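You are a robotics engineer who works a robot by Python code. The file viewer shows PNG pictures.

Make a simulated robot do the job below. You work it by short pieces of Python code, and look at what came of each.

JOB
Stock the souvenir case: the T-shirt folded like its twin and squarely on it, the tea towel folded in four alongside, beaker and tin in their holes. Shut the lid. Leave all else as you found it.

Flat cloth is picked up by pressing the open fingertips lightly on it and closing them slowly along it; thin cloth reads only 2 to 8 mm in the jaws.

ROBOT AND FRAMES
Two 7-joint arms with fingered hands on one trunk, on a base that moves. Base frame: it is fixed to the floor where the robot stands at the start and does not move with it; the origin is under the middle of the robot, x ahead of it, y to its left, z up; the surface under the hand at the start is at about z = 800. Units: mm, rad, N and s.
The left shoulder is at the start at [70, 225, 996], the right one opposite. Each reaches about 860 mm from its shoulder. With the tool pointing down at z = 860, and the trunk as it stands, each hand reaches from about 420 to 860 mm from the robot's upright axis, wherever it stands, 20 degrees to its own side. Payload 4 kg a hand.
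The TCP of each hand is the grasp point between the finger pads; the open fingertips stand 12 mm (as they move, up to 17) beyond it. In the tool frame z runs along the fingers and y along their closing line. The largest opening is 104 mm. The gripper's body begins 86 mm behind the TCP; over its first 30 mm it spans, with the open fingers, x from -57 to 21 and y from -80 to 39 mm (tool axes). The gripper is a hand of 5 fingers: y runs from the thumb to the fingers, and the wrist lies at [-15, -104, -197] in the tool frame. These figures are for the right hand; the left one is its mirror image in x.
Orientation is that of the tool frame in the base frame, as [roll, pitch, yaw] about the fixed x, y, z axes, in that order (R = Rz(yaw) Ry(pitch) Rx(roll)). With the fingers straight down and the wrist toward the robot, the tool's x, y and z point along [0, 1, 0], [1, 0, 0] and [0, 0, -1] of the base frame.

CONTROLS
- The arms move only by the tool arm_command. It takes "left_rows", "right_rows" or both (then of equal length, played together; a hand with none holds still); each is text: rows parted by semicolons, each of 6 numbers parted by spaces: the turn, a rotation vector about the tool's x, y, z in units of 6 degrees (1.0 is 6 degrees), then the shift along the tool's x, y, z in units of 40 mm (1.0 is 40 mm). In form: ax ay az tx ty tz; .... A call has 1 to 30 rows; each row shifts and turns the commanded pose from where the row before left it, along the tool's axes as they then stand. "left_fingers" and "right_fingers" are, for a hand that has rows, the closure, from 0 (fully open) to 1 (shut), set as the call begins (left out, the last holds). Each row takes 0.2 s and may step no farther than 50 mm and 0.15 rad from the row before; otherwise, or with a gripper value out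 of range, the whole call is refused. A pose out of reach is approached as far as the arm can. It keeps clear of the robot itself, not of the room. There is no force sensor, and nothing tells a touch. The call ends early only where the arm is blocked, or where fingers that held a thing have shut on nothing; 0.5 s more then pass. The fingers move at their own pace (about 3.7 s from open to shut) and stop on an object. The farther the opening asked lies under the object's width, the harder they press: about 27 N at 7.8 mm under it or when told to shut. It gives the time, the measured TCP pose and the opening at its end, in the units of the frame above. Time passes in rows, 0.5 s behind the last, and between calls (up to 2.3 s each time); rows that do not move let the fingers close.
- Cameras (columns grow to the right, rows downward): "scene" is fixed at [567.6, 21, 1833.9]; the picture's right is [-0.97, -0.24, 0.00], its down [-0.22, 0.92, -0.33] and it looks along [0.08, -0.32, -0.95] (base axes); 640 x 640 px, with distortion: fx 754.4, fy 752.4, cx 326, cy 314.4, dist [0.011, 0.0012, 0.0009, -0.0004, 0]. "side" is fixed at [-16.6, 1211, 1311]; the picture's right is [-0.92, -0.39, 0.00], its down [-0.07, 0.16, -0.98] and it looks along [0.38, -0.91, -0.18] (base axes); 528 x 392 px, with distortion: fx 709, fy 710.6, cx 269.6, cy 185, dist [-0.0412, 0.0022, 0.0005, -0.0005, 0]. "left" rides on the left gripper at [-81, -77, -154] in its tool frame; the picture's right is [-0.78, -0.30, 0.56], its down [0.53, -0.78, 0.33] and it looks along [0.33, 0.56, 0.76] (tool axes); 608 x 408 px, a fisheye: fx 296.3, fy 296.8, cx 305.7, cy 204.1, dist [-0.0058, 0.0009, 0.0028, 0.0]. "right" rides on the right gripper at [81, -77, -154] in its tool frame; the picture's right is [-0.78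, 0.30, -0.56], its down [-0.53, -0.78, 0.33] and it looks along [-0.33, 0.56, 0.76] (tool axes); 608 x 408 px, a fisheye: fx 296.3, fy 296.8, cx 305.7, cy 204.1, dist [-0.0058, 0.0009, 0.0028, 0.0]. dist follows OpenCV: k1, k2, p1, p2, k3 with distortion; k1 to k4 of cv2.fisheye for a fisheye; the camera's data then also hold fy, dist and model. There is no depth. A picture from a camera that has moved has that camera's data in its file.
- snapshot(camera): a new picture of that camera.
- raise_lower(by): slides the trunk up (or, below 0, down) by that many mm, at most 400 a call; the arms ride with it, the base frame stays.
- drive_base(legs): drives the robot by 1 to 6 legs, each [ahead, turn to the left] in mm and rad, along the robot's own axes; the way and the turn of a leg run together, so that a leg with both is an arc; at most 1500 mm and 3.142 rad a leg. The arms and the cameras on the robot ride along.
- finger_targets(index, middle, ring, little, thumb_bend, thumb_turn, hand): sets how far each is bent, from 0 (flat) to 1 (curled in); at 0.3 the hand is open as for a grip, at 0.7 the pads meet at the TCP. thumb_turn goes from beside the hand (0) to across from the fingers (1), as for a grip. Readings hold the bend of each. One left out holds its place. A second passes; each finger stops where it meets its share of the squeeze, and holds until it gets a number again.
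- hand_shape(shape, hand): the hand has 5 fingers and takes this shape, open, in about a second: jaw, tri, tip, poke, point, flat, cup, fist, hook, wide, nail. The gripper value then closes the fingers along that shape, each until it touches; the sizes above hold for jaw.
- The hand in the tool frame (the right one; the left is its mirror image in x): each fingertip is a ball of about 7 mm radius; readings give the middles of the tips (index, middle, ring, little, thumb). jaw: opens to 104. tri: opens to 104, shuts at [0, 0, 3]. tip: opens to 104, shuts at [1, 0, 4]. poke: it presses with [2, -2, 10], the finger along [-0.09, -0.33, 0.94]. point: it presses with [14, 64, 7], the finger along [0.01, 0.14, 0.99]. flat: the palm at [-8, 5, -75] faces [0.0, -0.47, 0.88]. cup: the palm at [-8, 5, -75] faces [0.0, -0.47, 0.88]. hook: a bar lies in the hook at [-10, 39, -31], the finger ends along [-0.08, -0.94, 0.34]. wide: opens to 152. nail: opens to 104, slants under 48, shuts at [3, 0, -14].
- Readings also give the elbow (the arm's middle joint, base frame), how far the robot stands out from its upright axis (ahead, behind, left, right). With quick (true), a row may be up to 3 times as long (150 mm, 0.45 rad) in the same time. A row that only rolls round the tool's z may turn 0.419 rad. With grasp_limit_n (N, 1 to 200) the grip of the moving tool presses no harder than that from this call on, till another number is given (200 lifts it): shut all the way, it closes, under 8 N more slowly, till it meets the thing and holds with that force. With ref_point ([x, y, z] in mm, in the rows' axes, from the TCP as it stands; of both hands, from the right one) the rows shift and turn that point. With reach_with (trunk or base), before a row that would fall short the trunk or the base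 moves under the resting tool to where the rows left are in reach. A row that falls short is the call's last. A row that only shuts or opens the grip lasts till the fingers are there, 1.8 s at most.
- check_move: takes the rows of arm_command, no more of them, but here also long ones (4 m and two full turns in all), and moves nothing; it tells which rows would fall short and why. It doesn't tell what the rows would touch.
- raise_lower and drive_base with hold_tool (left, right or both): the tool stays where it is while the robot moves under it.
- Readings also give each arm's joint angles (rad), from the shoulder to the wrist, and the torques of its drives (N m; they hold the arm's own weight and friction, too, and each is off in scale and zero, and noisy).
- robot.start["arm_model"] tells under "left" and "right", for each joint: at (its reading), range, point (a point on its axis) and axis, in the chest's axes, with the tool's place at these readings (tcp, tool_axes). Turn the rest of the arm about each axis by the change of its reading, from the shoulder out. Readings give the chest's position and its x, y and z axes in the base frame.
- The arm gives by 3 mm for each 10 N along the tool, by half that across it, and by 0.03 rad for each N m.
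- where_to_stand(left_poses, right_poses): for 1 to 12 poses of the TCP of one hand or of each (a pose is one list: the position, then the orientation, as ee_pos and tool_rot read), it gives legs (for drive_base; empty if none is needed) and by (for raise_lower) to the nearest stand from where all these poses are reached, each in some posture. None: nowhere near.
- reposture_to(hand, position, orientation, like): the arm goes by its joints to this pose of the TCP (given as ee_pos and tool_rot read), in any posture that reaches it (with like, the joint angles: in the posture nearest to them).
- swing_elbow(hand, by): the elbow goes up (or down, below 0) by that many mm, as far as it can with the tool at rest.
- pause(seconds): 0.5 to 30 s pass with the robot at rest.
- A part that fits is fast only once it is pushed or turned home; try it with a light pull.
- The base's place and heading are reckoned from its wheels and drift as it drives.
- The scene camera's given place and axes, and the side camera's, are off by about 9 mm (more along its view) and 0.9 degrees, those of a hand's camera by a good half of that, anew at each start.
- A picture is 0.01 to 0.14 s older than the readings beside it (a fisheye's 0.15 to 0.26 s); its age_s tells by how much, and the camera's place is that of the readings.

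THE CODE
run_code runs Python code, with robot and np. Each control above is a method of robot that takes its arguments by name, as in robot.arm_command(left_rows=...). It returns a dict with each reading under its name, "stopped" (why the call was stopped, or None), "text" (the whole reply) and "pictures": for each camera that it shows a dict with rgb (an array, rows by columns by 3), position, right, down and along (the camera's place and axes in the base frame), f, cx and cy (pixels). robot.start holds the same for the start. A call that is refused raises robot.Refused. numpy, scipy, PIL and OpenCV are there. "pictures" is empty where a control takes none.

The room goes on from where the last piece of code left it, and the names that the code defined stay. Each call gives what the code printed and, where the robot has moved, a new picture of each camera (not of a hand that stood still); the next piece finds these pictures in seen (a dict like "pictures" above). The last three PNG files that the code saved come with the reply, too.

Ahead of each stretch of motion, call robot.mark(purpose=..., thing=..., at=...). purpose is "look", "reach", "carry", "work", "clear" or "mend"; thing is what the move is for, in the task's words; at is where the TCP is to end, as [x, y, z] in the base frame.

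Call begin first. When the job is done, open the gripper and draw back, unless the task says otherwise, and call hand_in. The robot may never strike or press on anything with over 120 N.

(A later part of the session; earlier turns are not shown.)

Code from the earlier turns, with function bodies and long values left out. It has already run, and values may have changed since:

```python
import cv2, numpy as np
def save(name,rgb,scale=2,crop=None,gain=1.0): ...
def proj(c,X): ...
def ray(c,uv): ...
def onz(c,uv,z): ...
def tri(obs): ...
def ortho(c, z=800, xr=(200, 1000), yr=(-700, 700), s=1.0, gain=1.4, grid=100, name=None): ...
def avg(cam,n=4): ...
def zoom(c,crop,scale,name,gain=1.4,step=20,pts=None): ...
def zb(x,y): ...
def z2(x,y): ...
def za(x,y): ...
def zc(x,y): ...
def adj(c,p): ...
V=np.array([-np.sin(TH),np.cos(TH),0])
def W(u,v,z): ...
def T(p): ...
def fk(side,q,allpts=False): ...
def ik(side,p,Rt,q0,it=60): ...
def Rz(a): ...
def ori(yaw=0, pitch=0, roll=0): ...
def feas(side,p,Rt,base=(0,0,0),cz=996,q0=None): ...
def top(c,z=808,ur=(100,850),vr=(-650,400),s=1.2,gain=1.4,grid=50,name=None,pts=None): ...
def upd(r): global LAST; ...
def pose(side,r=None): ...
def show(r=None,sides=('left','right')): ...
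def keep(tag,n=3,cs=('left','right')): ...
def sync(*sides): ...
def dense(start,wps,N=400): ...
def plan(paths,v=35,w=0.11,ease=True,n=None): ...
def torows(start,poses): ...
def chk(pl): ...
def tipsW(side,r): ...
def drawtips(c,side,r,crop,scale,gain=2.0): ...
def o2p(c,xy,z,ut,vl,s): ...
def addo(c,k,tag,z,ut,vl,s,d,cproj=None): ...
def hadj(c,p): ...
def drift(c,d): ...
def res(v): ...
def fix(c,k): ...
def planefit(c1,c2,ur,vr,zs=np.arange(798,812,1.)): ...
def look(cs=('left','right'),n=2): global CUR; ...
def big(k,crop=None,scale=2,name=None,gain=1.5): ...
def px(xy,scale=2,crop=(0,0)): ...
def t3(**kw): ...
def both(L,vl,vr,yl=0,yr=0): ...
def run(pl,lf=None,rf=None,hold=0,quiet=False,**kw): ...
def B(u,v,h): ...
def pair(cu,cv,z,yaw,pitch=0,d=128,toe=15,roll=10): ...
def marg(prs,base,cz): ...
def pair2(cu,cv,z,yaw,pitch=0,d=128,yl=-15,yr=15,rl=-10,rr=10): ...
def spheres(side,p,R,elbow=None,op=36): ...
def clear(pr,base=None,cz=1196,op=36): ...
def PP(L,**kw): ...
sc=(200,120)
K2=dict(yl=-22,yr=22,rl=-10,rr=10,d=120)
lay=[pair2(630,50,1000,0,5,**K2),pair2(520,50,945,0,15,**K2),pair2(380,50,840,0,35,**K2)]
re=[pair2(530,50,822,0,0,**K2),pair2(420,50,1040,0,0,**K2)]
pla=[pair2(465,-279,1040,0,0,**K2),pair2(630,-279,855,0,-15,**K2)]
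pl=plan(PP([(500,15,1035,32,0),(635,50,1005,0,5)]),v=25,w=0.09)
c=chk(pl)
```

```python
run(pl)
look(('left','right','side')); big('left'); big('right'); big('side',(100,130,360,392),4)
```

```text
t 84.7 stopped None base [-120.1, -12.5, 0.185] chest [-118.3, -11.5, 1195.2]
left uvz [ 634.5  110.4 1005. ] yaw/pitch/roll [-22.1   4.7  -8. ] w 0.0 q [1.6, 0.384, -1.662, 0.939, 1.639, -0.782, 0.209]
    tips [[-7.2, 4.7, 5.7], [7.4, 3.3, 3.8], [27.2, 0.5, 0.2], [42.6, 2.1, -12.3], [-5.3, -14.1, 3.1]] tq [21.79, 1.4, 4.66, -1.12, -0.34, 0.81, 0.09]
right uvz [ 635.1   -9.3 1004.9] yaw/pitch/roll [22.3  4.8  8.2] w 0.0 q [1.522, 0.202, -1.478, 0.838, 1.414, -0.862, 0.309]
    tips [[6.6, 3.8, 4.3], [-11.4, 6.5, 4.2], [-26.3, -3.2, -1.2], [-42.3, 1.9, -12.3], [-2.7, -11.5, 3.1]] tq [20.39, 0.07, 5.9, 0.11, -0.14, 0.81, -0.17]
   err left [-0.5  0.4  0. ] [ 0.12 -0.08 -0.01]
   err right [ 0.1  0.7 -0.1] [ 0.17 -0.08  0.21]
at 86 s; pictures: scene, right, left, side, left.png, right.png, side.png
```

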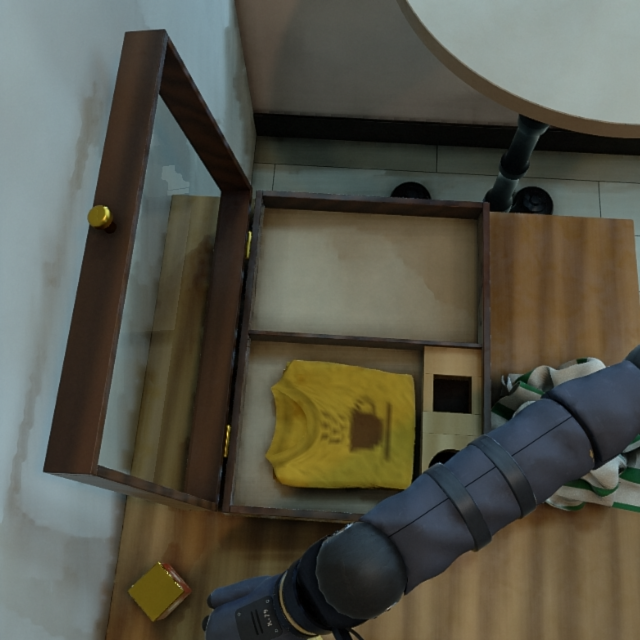

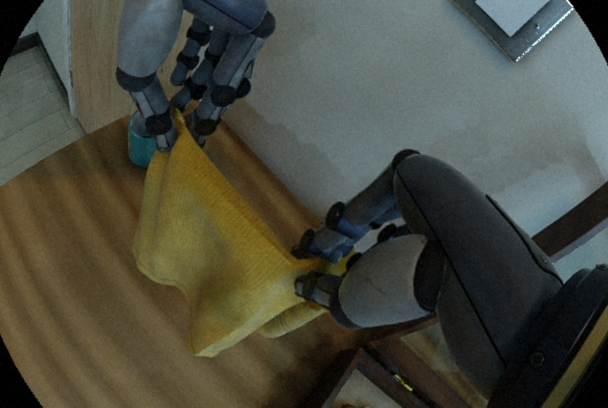

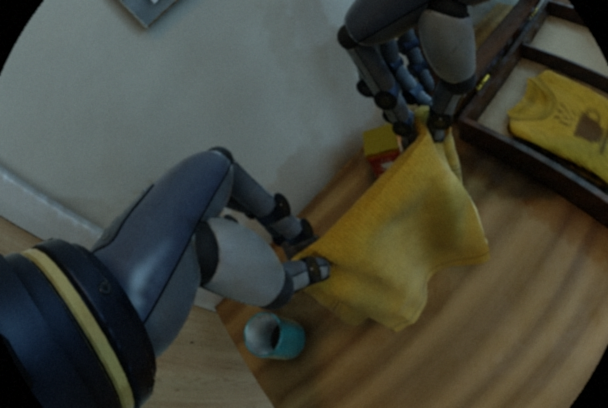

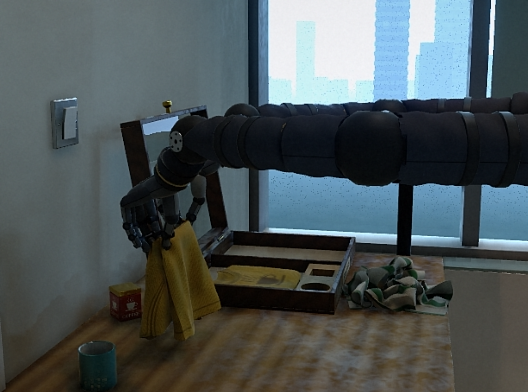

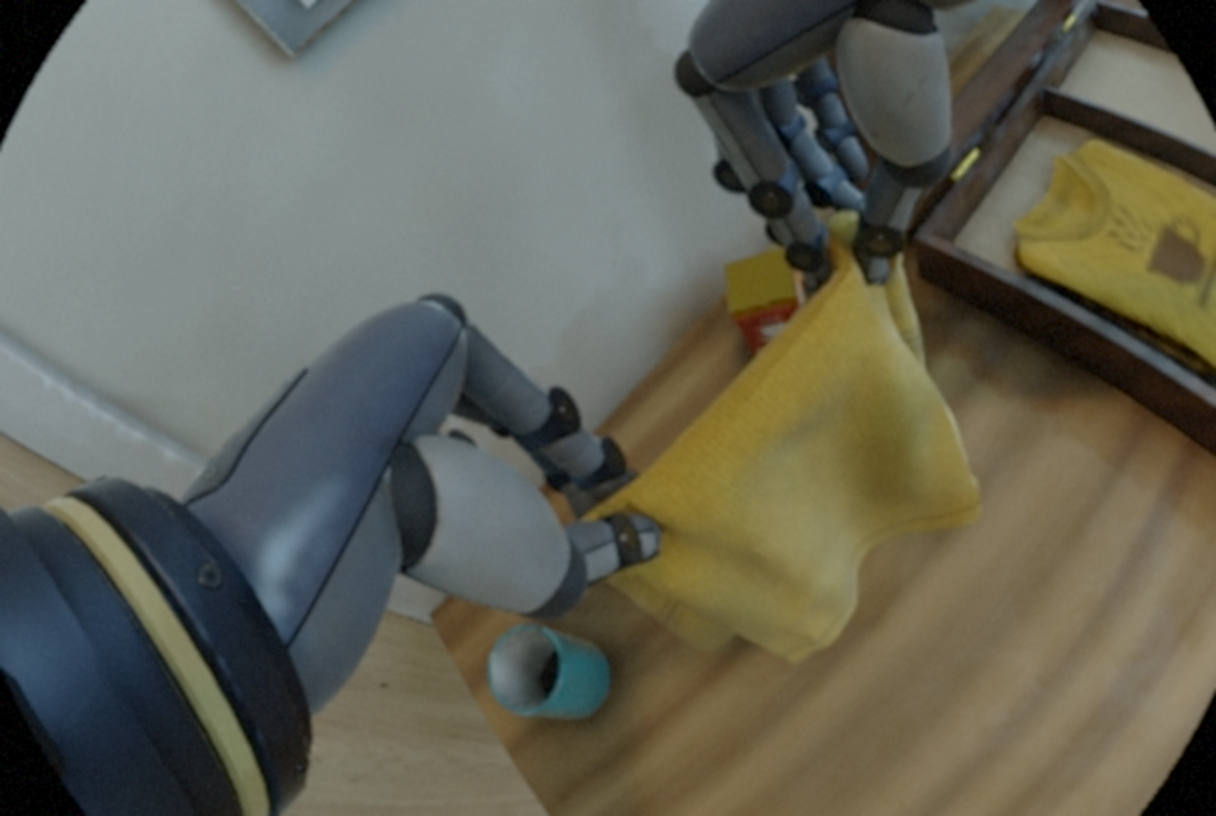

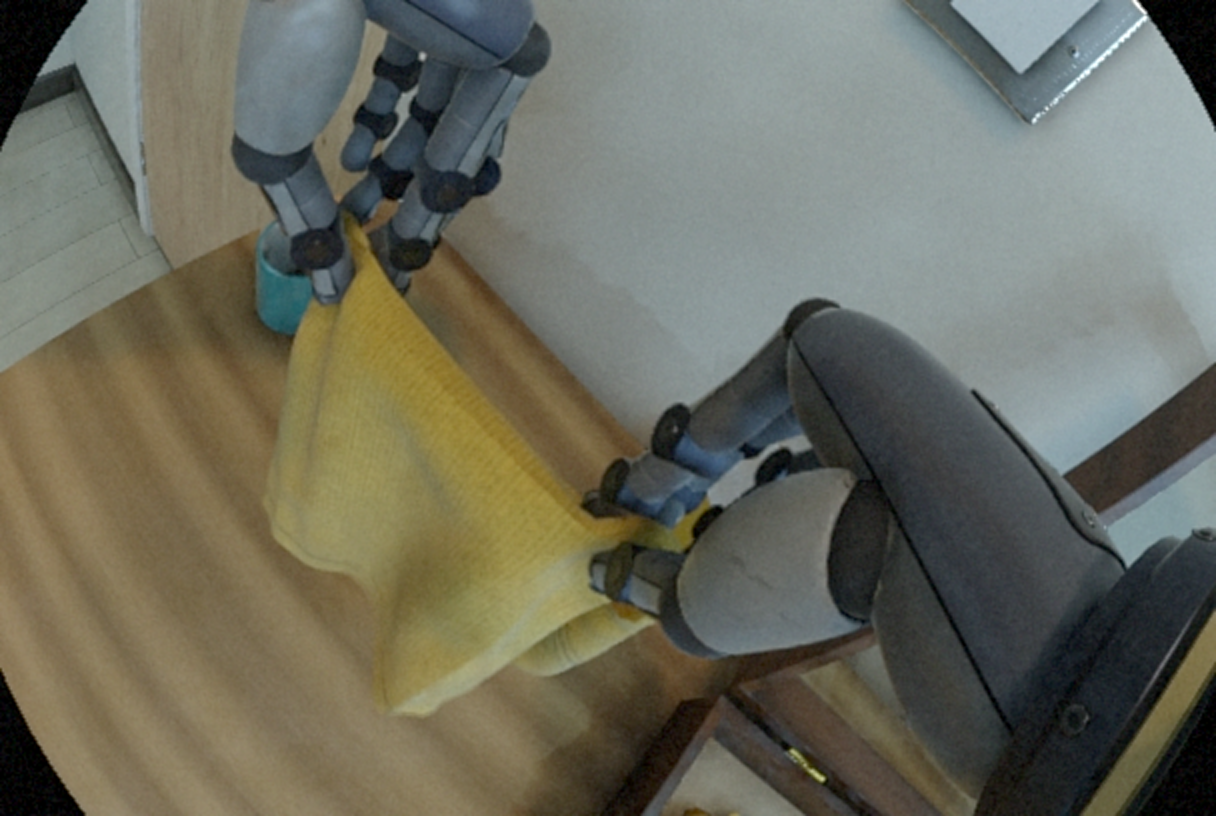

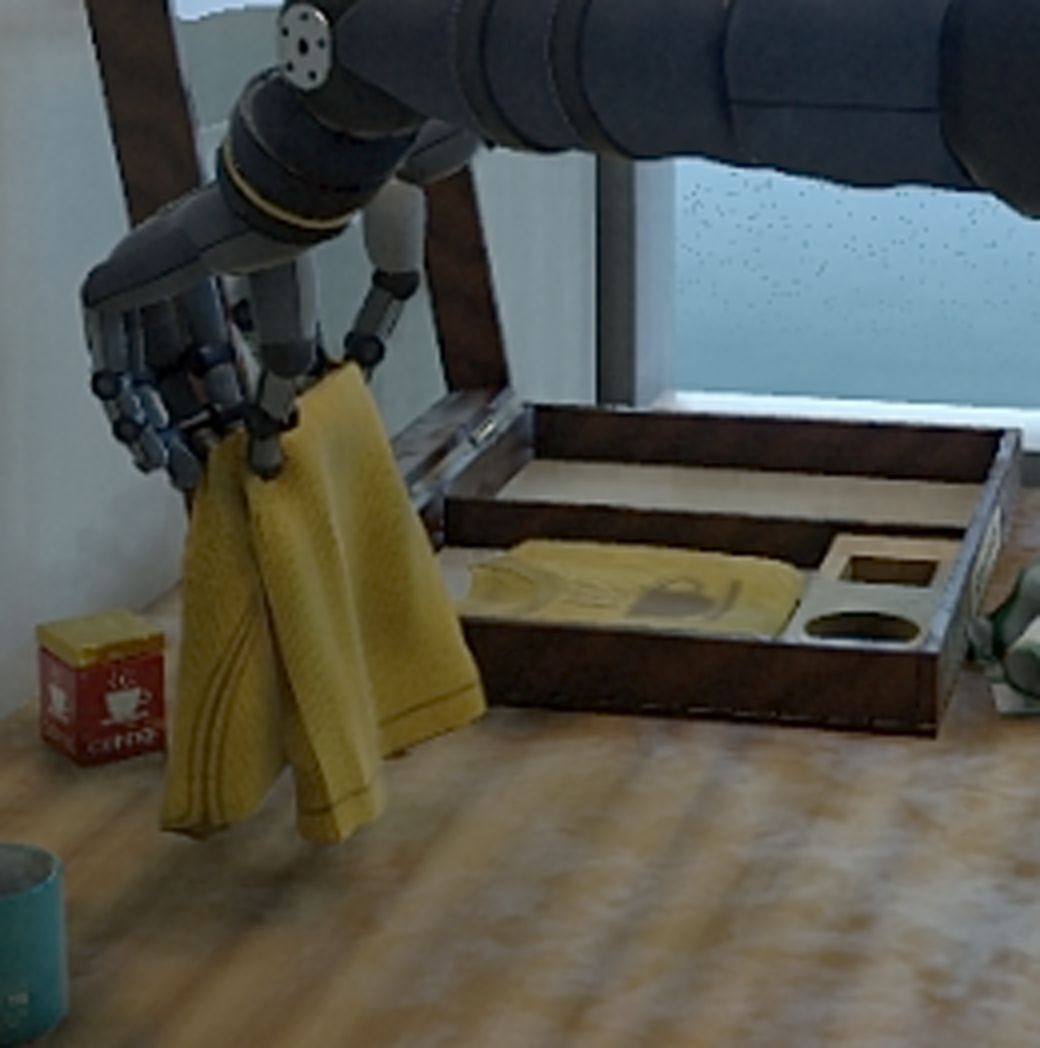

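```python
run(plan(PP([(625,50,972,0,8),(580,50,950,0,14),(520,50,930,0,20)],d=119),v=18))
look(('left','right','side'),1); big('left'); big('right'); big('side',(100,130,400,392),4)
```

```text
t 88.2 stopped None base [-120.1, -12.5, 0.185] chest [-118.1, -11.4, 1196.0]
left uvz [520.3 110.4 929.8] yaw/pitch/roll [-22.9  18.3  -2.3] w 0.0 q [1.412, 0.735, -1.702, 1.731, 0.579, -0.656, 1.124]
    tips [[-7.2, 4.7, 5.7], [7.4, 3.3, 3.8], [27.2, 0.5, 0.2], [42.6, 2.1, -12.3], [-5.6, -13.7, 3.6]] tq [17.3, 1.32, 6.62, -0.45, -0.48, 0.31, 0.06]
right uvz [520.3  -8.6 929.8] yaw/pitch/roll [23.  18.6  2.4] w 0.0 q [1.321, 0.534, -1.581, 1.667, 0.511, -0.81, 1.141]
    tips [[6.6, 3.8, 4.3], [-10.4, 6.6, 4.4], [-26.3, -3.2, -1.2], [-42.3, 1.9, -12.3], [-2.7, -11.5, 3.1]] tq [16.63, 0.18, 7.9, 0.76, -0.64, 0.25, -0.11]
   err left [ 0.3  0.9 -0.2] [-0.01  0.2   0.36]
   err right [ 0.3  0.9 -0.2] [ 0.2   0.02 -0.2 ]
at 88 s; pictures: scene, right, left, side, left.png, right.png, side.png
```

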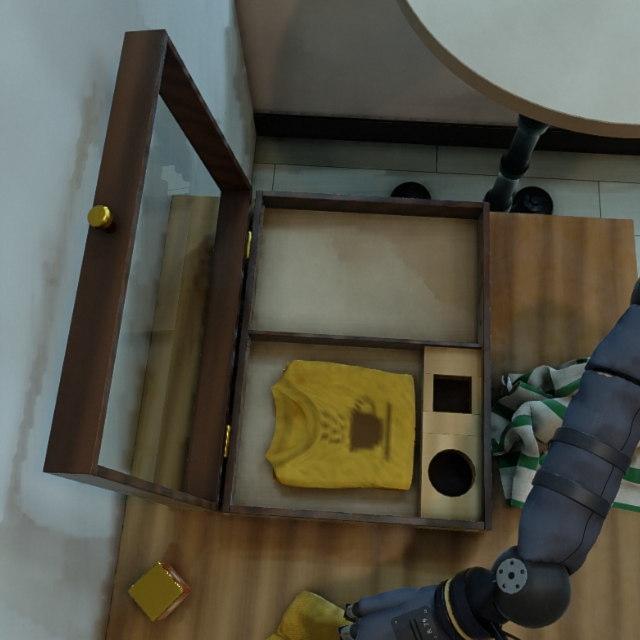

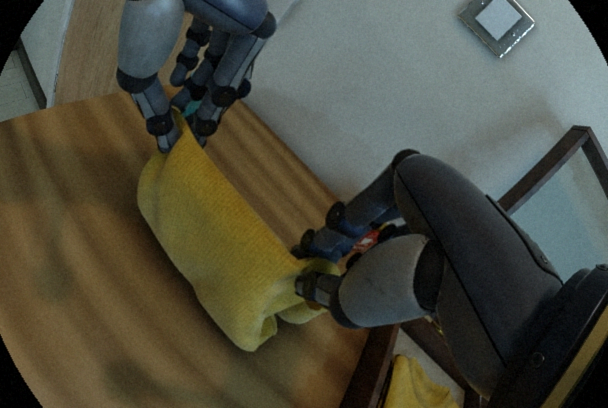

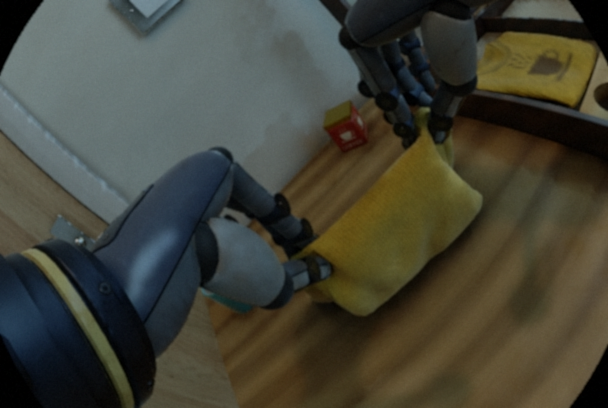

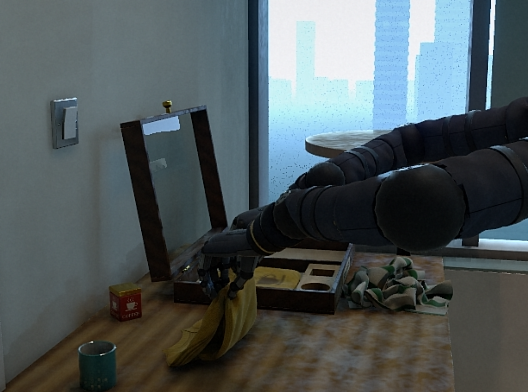

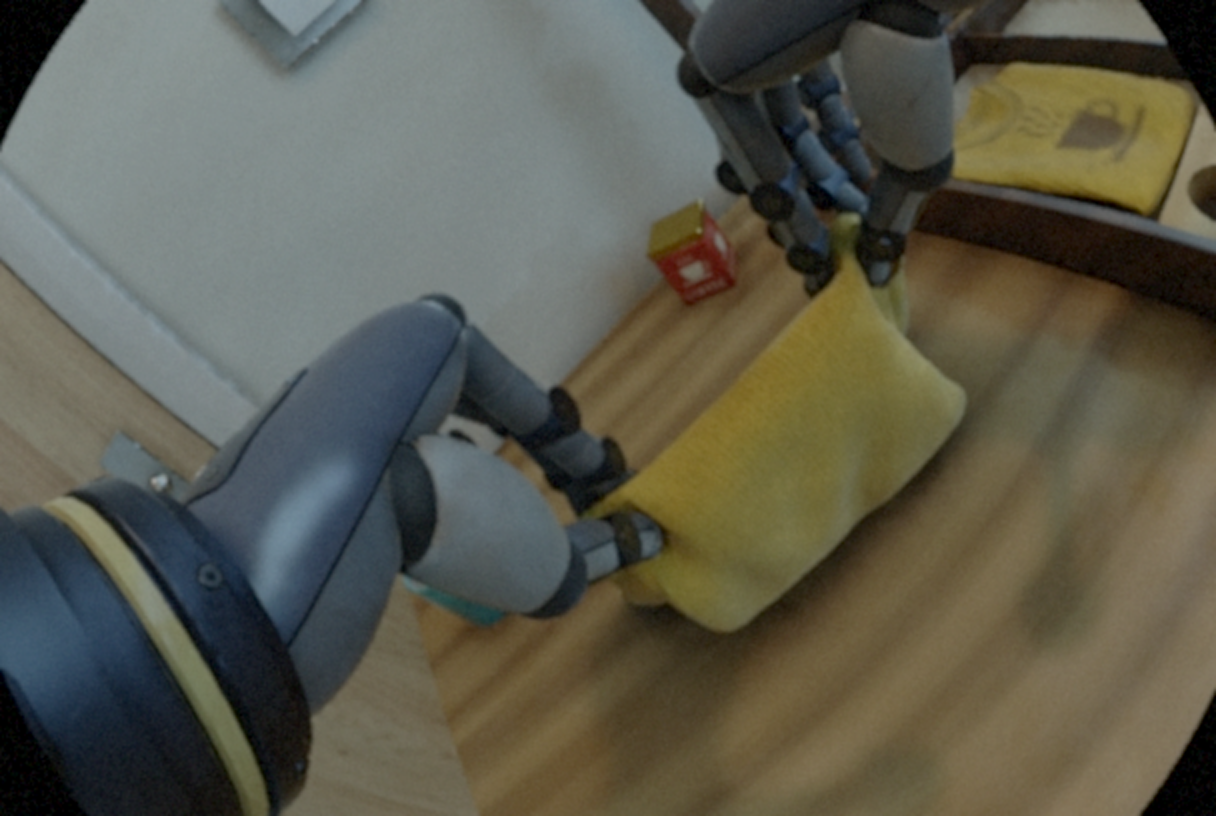

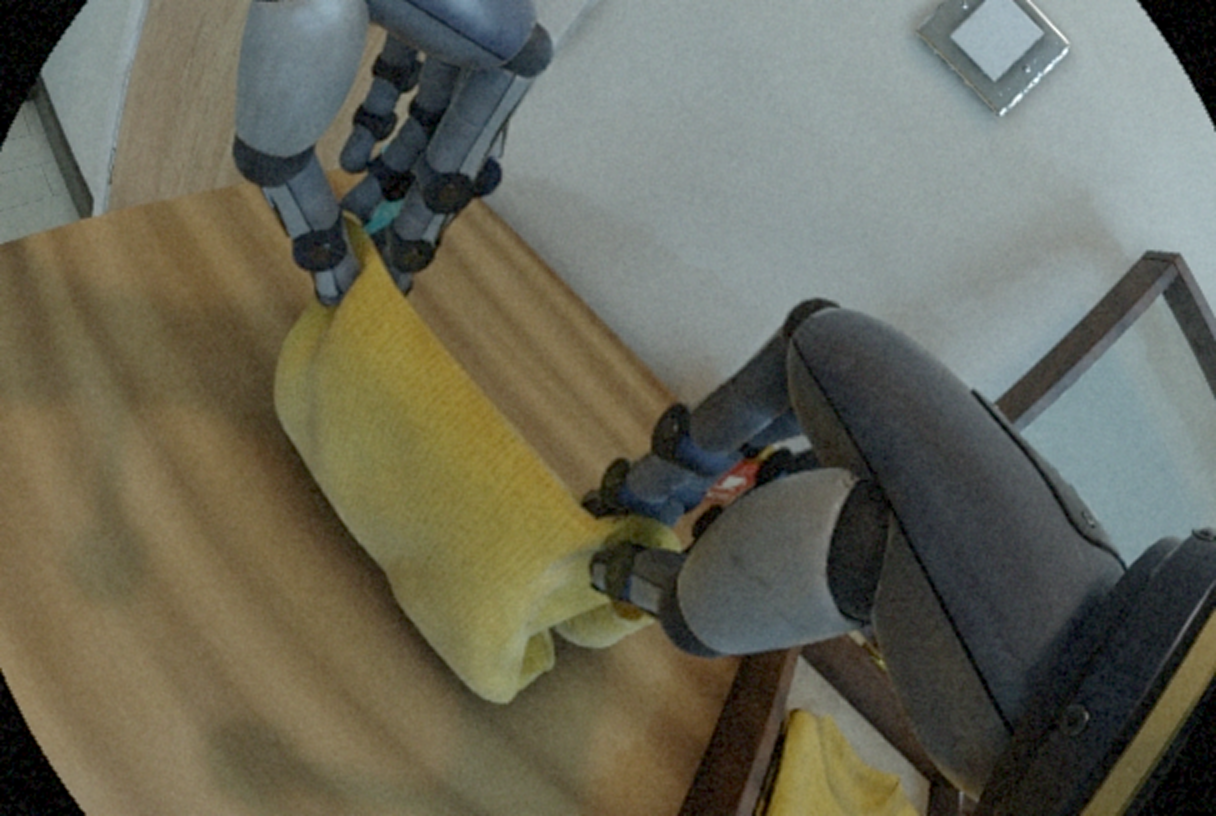

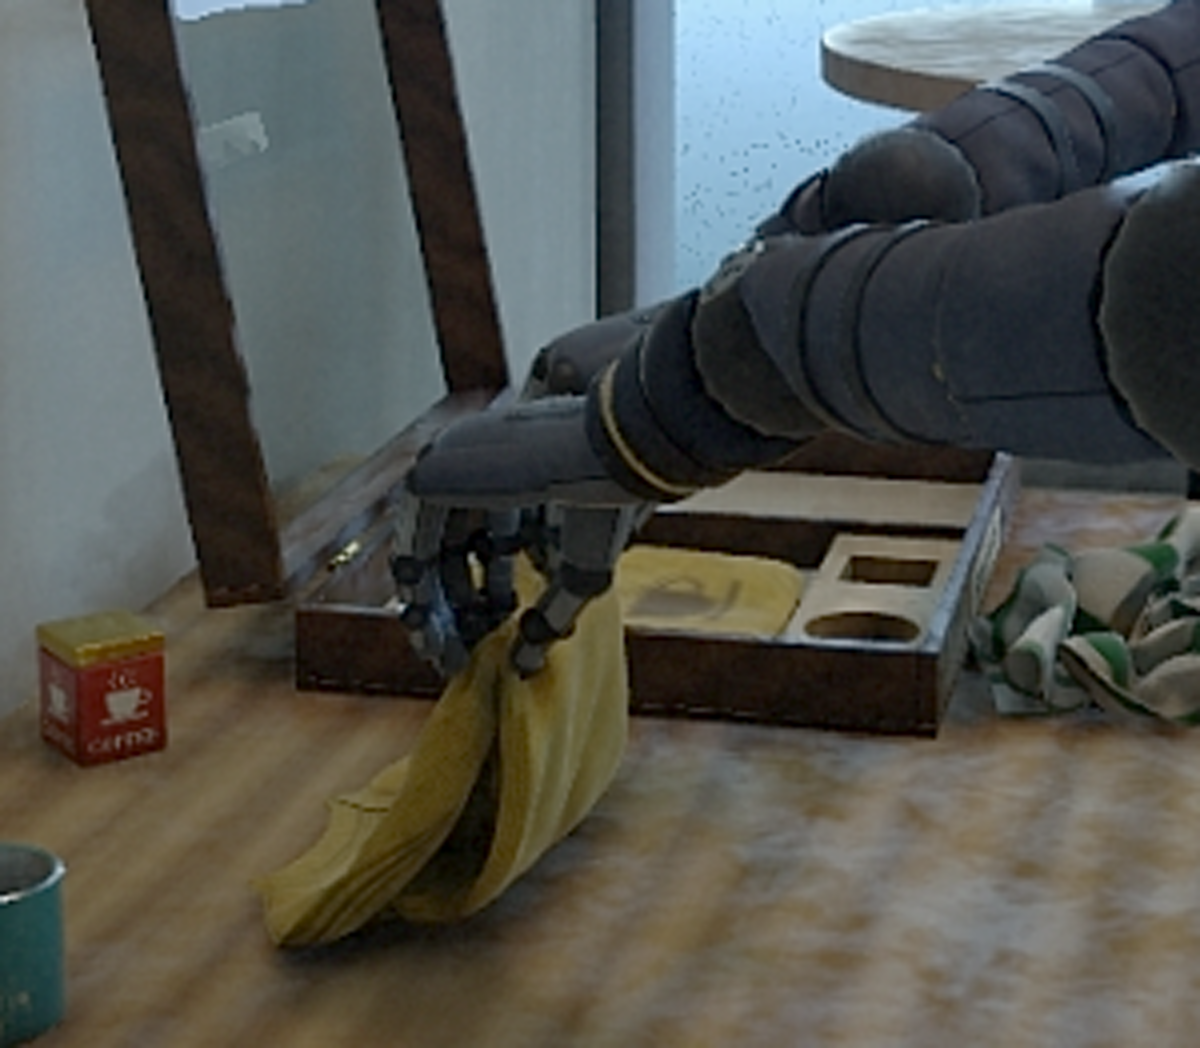

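```python
pl=plan(PP([(455,50,900,0,26),(400,50,862,0,32),(368,50,830,0,36)],d=119),v=18)
c=chk(pl); assert c.startswith('every row'),c
run(pl)
look(('left','right','side'),1); big('left'); big('right'); big('side',(130,200,430,392),4)
```

```text
t 91.5 stopped None base [-120.1, -12.5, 0.185] chest [-118.2, -11.3, 1195.0]
left uvz [368.  109.7 829.7] yaw/pitch/roll [-26.5  33.1   5.2] w 0.0 q [0.806, 0.883, -1.635, 2.1, -0.553, -0.916, 1.588]
    tips [[-6.9, 5.1, 4.7], [6.4, 3.4, 3.8], [27.2, 0.5, 0.2], [42.6, 2.1, -12.3], [-4.9, -12.2, 3.6]] tq [11.1, 4.39, 4.56, 3.4, -0.74, -0.35, 0.05]
right uvz [368.   -8.2 830. ] yaw/pitch/roll [26.3 33.3 -5.1] w 0.0 q [0.852, 0.63, -1.686, 2.03, -0.485, -1.094, 1.532]
    tips [[6.6, 3.8, 4.3], [-10.9, 6.8, 4.8], [-26.3, -3.2, -1.2], [-42.3, 1.9, -12.3], [-2.7, -11.5, 3.1]] tq [10.9, 1.83, 5.7, 4.53, -0.83, -0.17, -0.1]
   err left [ 0.   0.2 -0.3] [-0.04 -0.07  0.01]
   err right [-0.   1.3  0. ] [ 0.25 -0.13 -0.18]
at 92 s; pictures: scene, right, left, side, left.png, right.png, side.png
```

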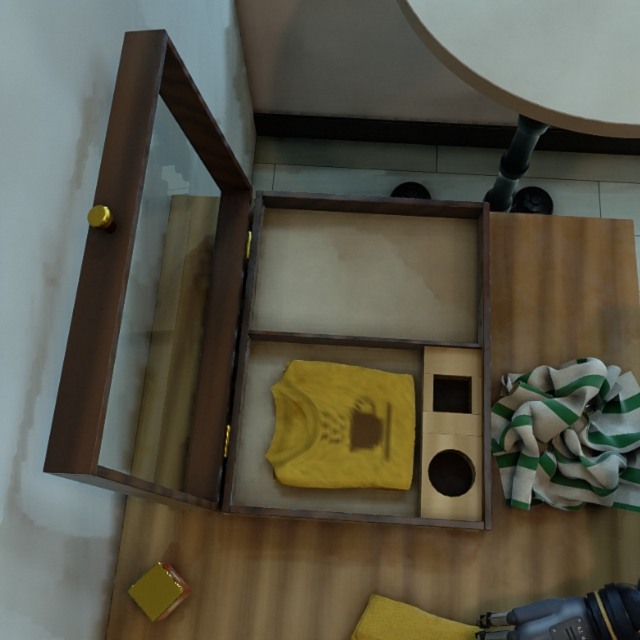

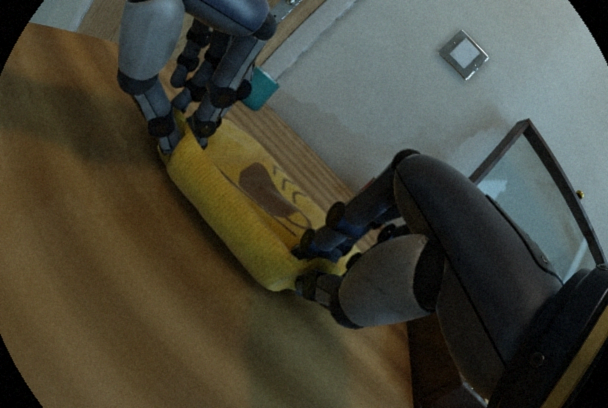

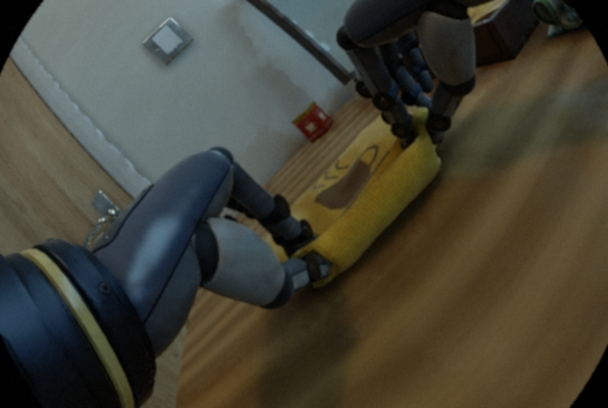

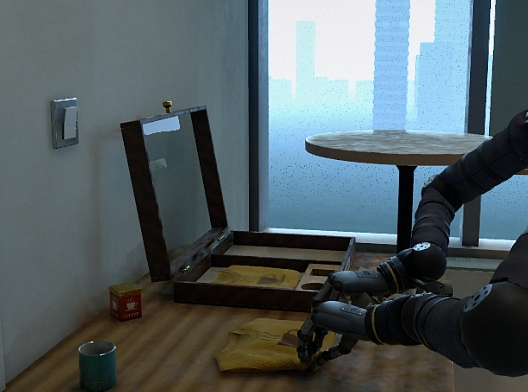

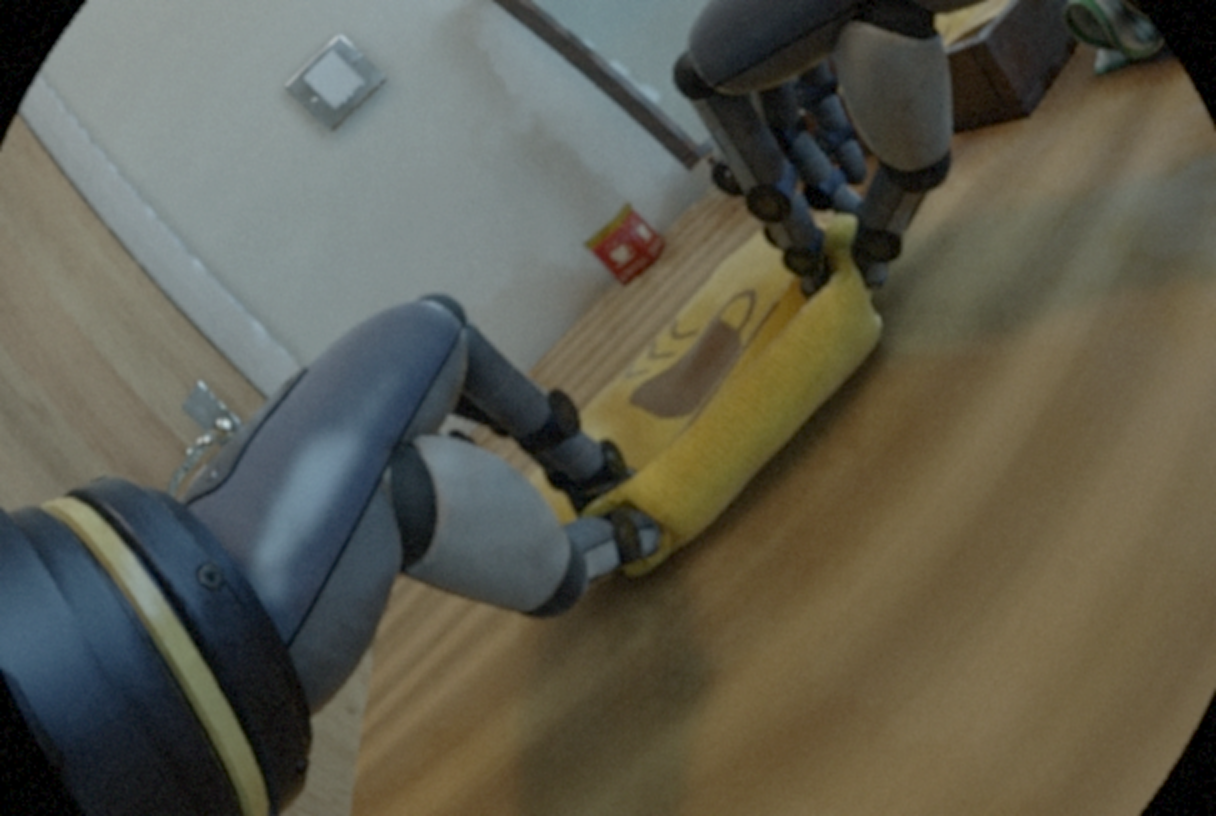

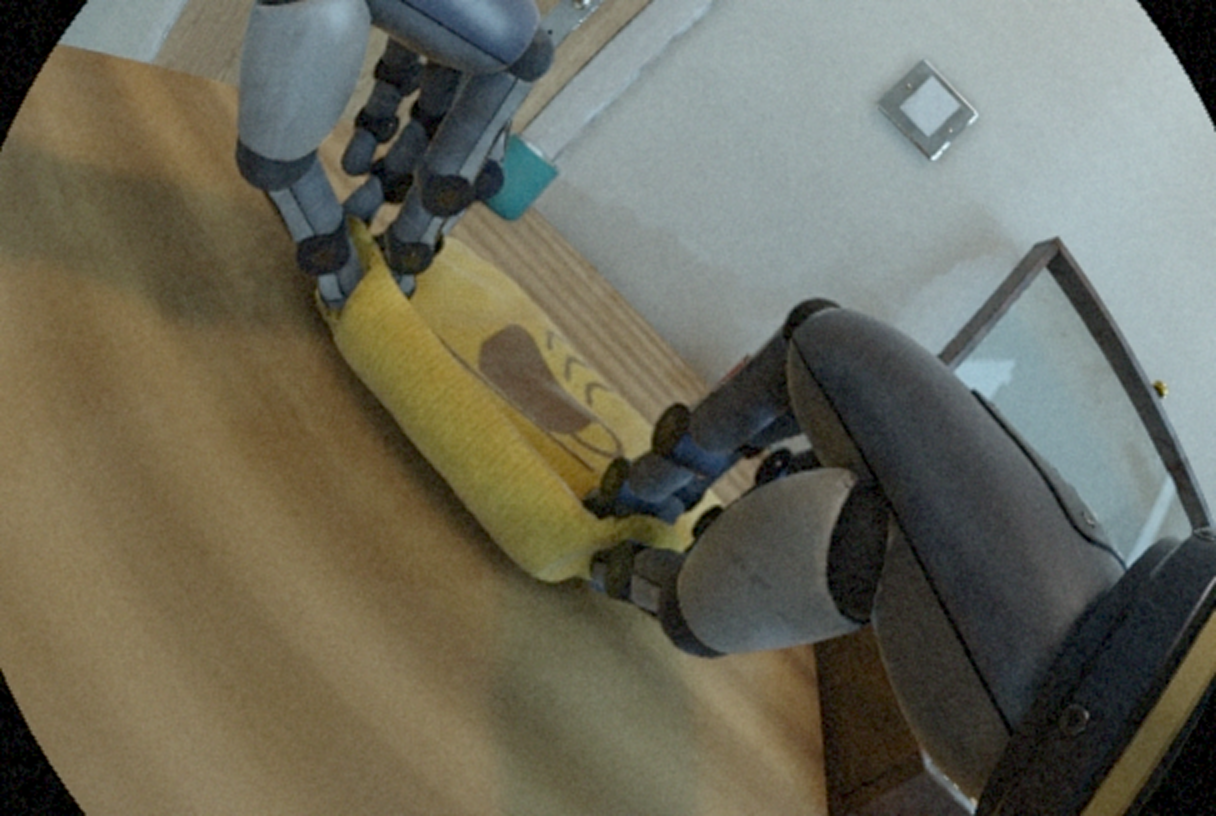

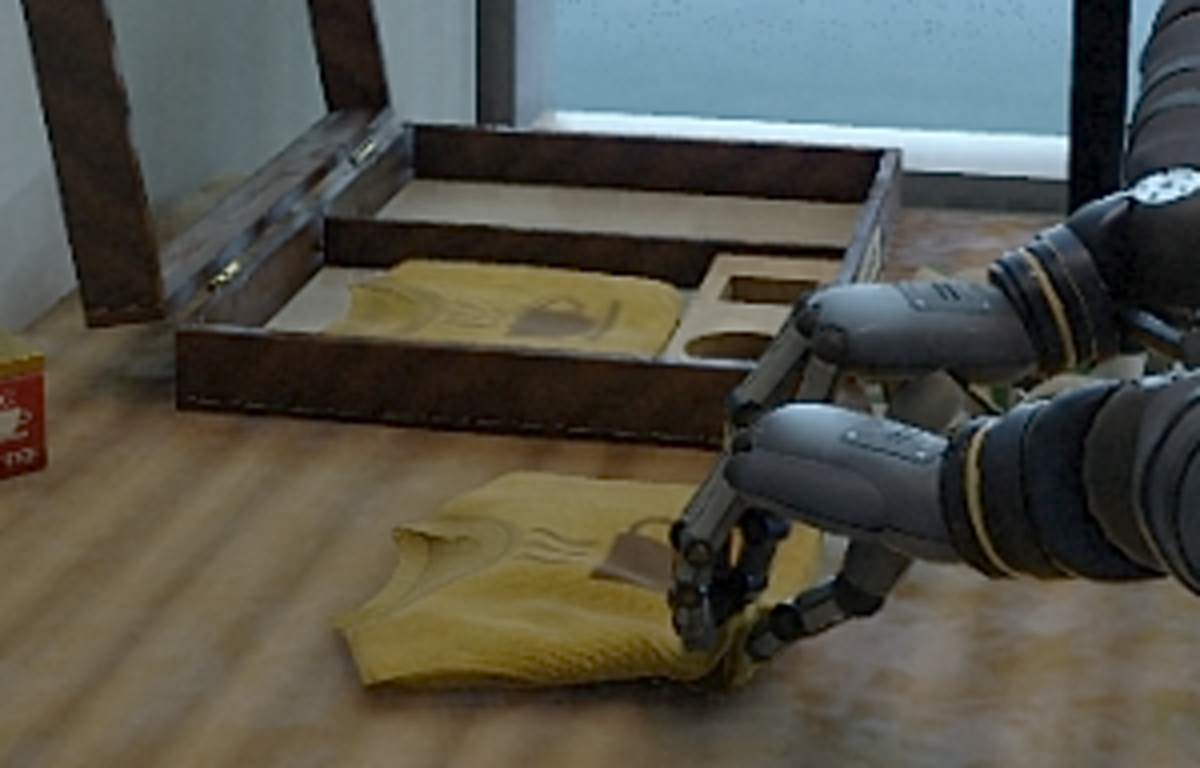

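```python
robot.mark(purpose='clear',thing='T-shirt',at=list(W(350,110,880)))
run(plan(PP([(362,50,839,0,36)],d=121),n=7,ease=False),lf=0.5,rf=0.5,quiet=True)
pl=plan(PP([(347,50,852,0,33),(362,50,895,0,22)],d=128),v=16)
c=chk(pl); assert c.startswith('every row'),c
run(pl,quiet=True)
robot.mark(purpose='reach',thing='T-shirt',at=list(W(520,115,820)))
run(plan(PP([(430,50,935,0,8),(480,50,930,0,0)],d=135),v=30))
look(('left','right','side','scene')); 
top(CUR['left'],818,(300,620),(-100,200),3,grid=20,name='a.png')
top(CUR['right'],818,(300,620),(-100,200),3,grid=20,name='b.png'); big('side',(170,270,400,392),5)
```

```text
t 97.5 stopped None base [-120.1, -12.5, 0.185] chest [-118.2, -11.5, 1196.2]
left uvz [480.7 118.4 929.8] yaw/pitch/roll [-22.2  -0.3  -9.9] w 52.0 q [1.459, 0.733, -1.641, 1.674, 1.19, -0.824, 0.75]
    tips [[-5.6, 33.1, 4.5], [11.6, 33.7, 4.0], [28.3, 33.5, -0.2], [42.4, 35.2, -12.7], [-0.3, -34.4, 2.8]] tq [16.61, 0.99, 6.64, -0.52, -0.37, 0.78, 0.13]
right uvz [480.2 -16.5 930.6] yaw/pitch/roll [22.2  0.2  9.8] w 51.8 q [1.347, 0.532, -1.489, 1.623, 1.026, -0.967, 0.867]
    tips [[5.6, 32.7, 4.4], [-11.2, 32.5, 4.1], [-27.3, 33.1, 1.3], [-41.4, 34.8, -12.2], [-0.2, -33.6, 3.2]] tq [16.31, -0.37, 7.83, 0.73, -0.41, 0.79, -0.03]
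   err left [ 0.7  0.9 -0.2] [ 0.15  0.29 -0.17]
   err right [0.2 1.  0.6] [-0.06 -0.28  0.19]
at 97 s; pictures: scene, right, left, side, a.png, b.png, side.png
```

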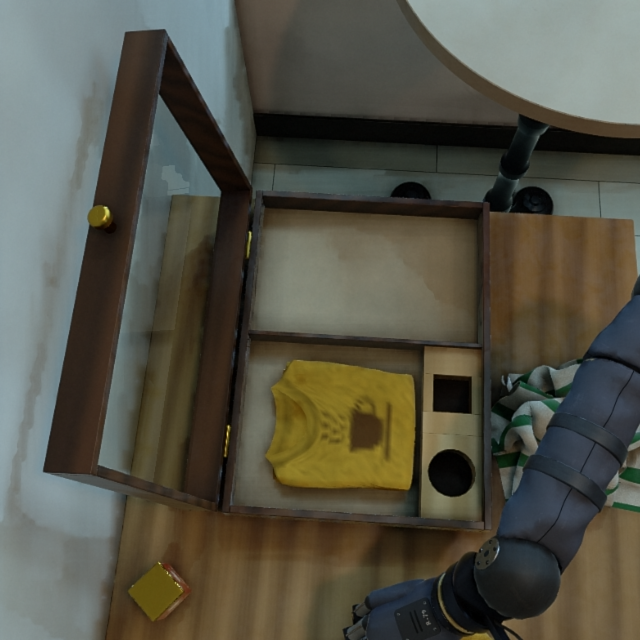

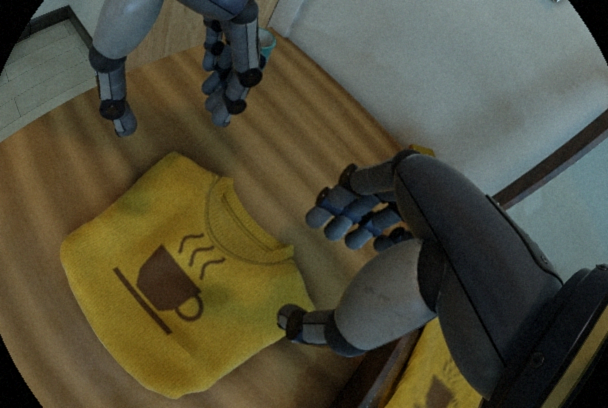

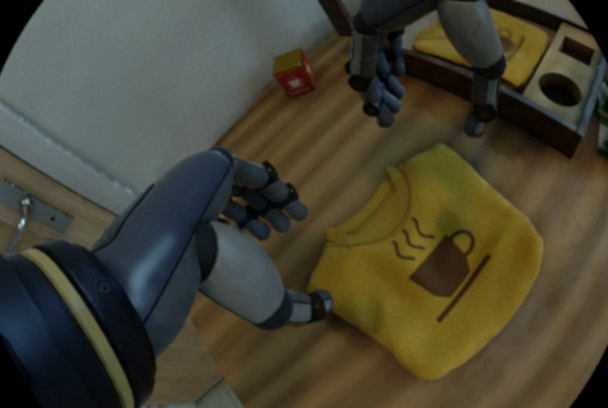

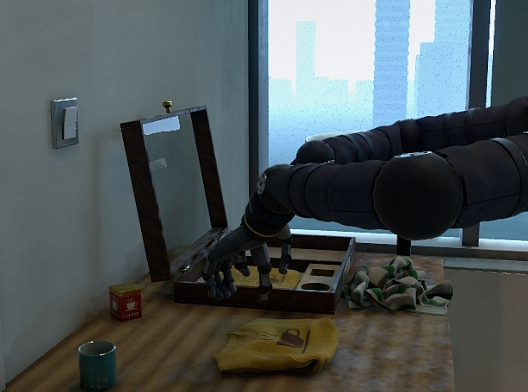

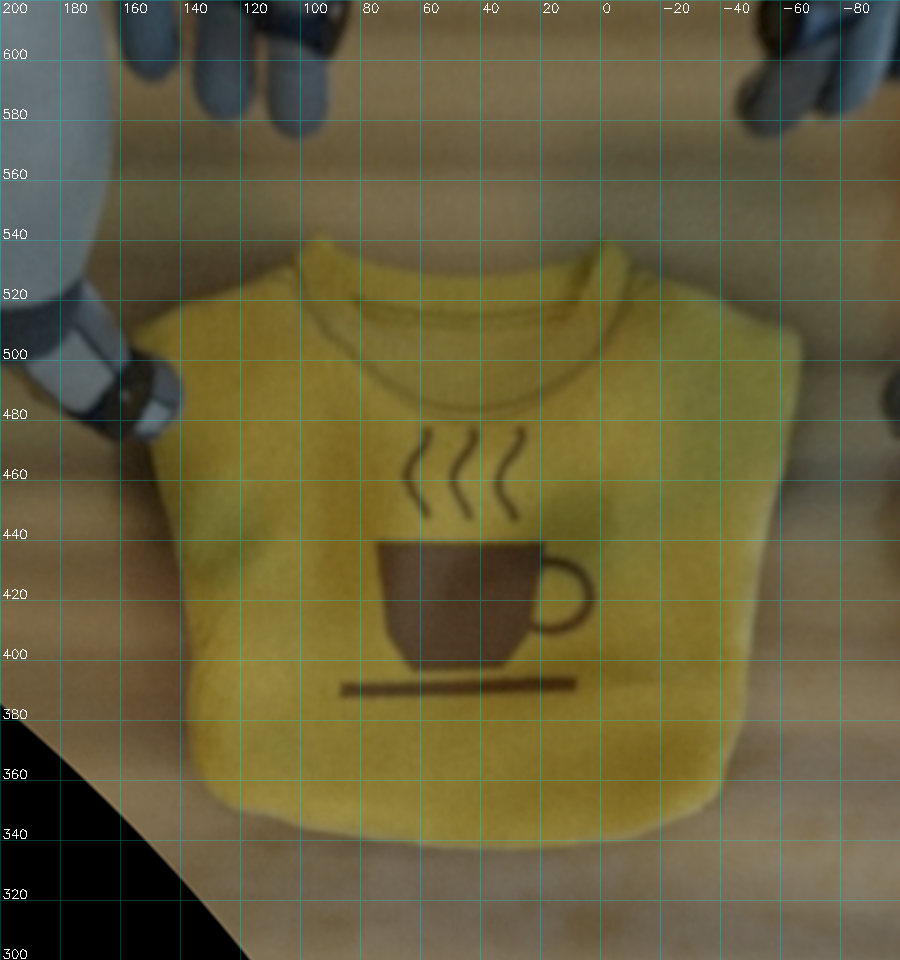

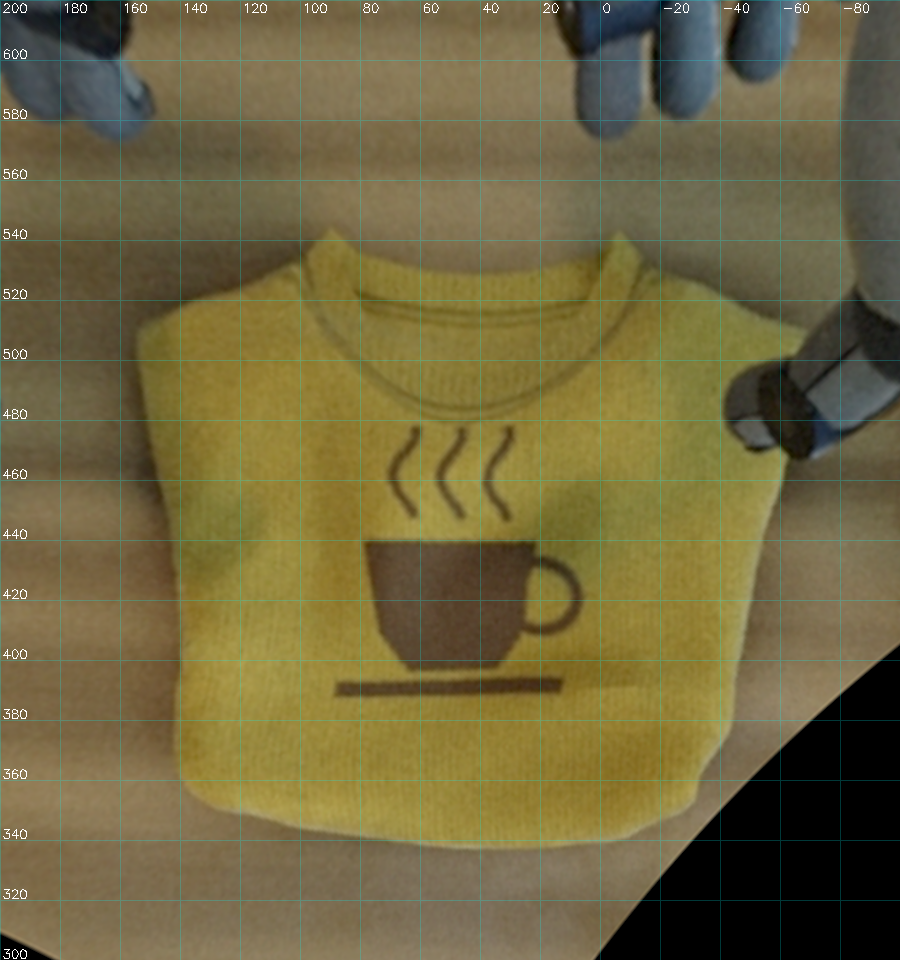

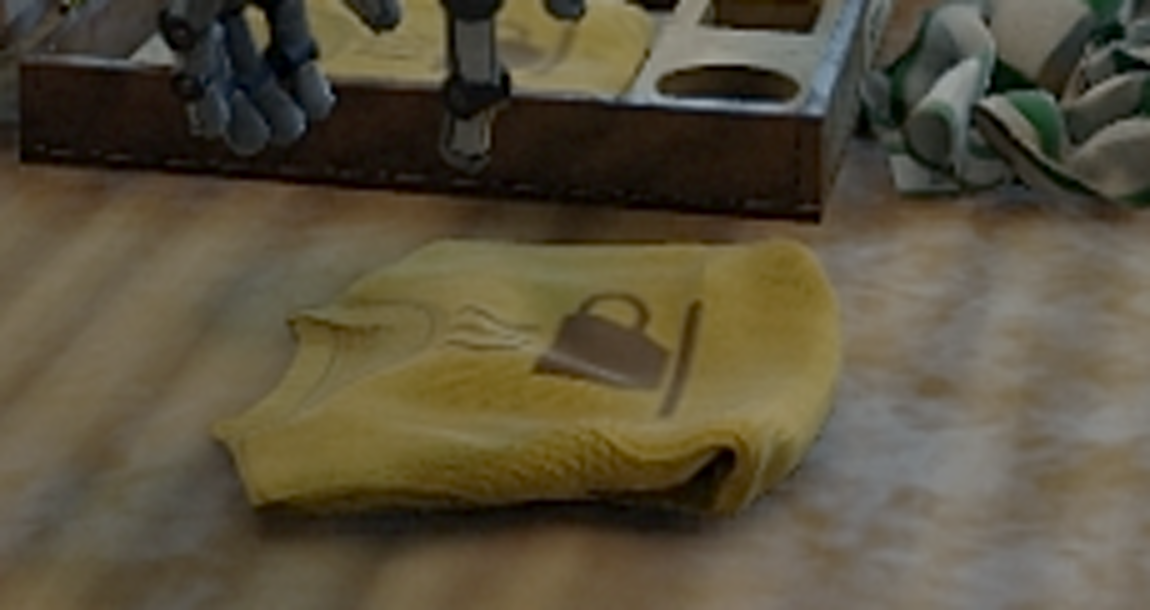

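```python
def hmap(c1,c2,ur,vr,zs,s=2,win=9):
    sc=[]
    for z in zs:
        a,b=[cv2.cvtColor(top(c,z,ur,vr,s,grid=0),cv2.COLOR_RGB2GRAY).astype(np.float32) for c in (c1,c2)]
        a,b=[cv2.GaussianBlur(x,(0,0),1.5)-cv2.GaussianBlur(x,(0,0),8) for x in (a,b)]
        G=lambda x:cv2.GaussianBlur(x,(0,0),win)
        sc.append(G(a*b)/np.sqrt(G(a*a)*G(b*b)+1e-3))
    sc=np.array(sc); return np.array(zs)[sc.argmax(0)],sc.max(0)
sc=(170,270)
def op(k,xy,z=818): return o2p(CUR[k],xy,z,620,200,3)
print('collar tip L',t3(left=op('left',(320,235)),right=op('right',(333,228)),side=px((213,430),5,sc)))
print('collar tip R',t3(left=op('left',(606,240)),right=op('right',(618,232)),side=px((290,321),5,sc)))
print('shoulder L',t3(right=op('right',(138,332)),side=px((255,503),5,sc)))
print('shoulder R',t3(left=op('left',(799,332)),side=px((432,240),5,sc)))
print('saucer L',t3(left=op('left',(341,691)),right=op('right',(335,690)),side=px((664,416),5,sc)))
print('saucer R',t3(left=op('left',(576,684)),right=op('right',(561,686)),side=px((698,302),5,sc)))
print('cup L',t3(left=op('left',(377,542)),right=op('right',(365,541)),side=px((535,371),5,sc)))
print('cup R',t3(left=op('left',(546,542)),right=op('right',(535,541)),side=px((571,313),5,sc)))
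c8=fix(avg('side',8),'side'); zoom(c8,(200,305,350,385),9,'a.png',gain=1.8)
```

```text
collar tip L (array([548.,  93., 806.]), [0.8, 2.6, 3.1])
collar tip R (array([547.,  -6., 806.]), [0.3, 2.2, 2.0])
shoulder L (array([512., 158., 811.]), [0.7, 0.7])
shoulder R (array([507., -65., 819.]), [2.0, 2.0])
saucer L (array([389.,  87., 822.]), [0.4, 0.8, 0.8])
saucer R (array([391.,  13., 833.]), [0.8, 0.8, 1.6])
cup L (array([437.,  75., 829.]), [0.4, 1.1, 1.4])
cup R (array([436.,  21., 829.]), [1.0, 1.7, 2.7])
at 97 s; pictures: a.png
```

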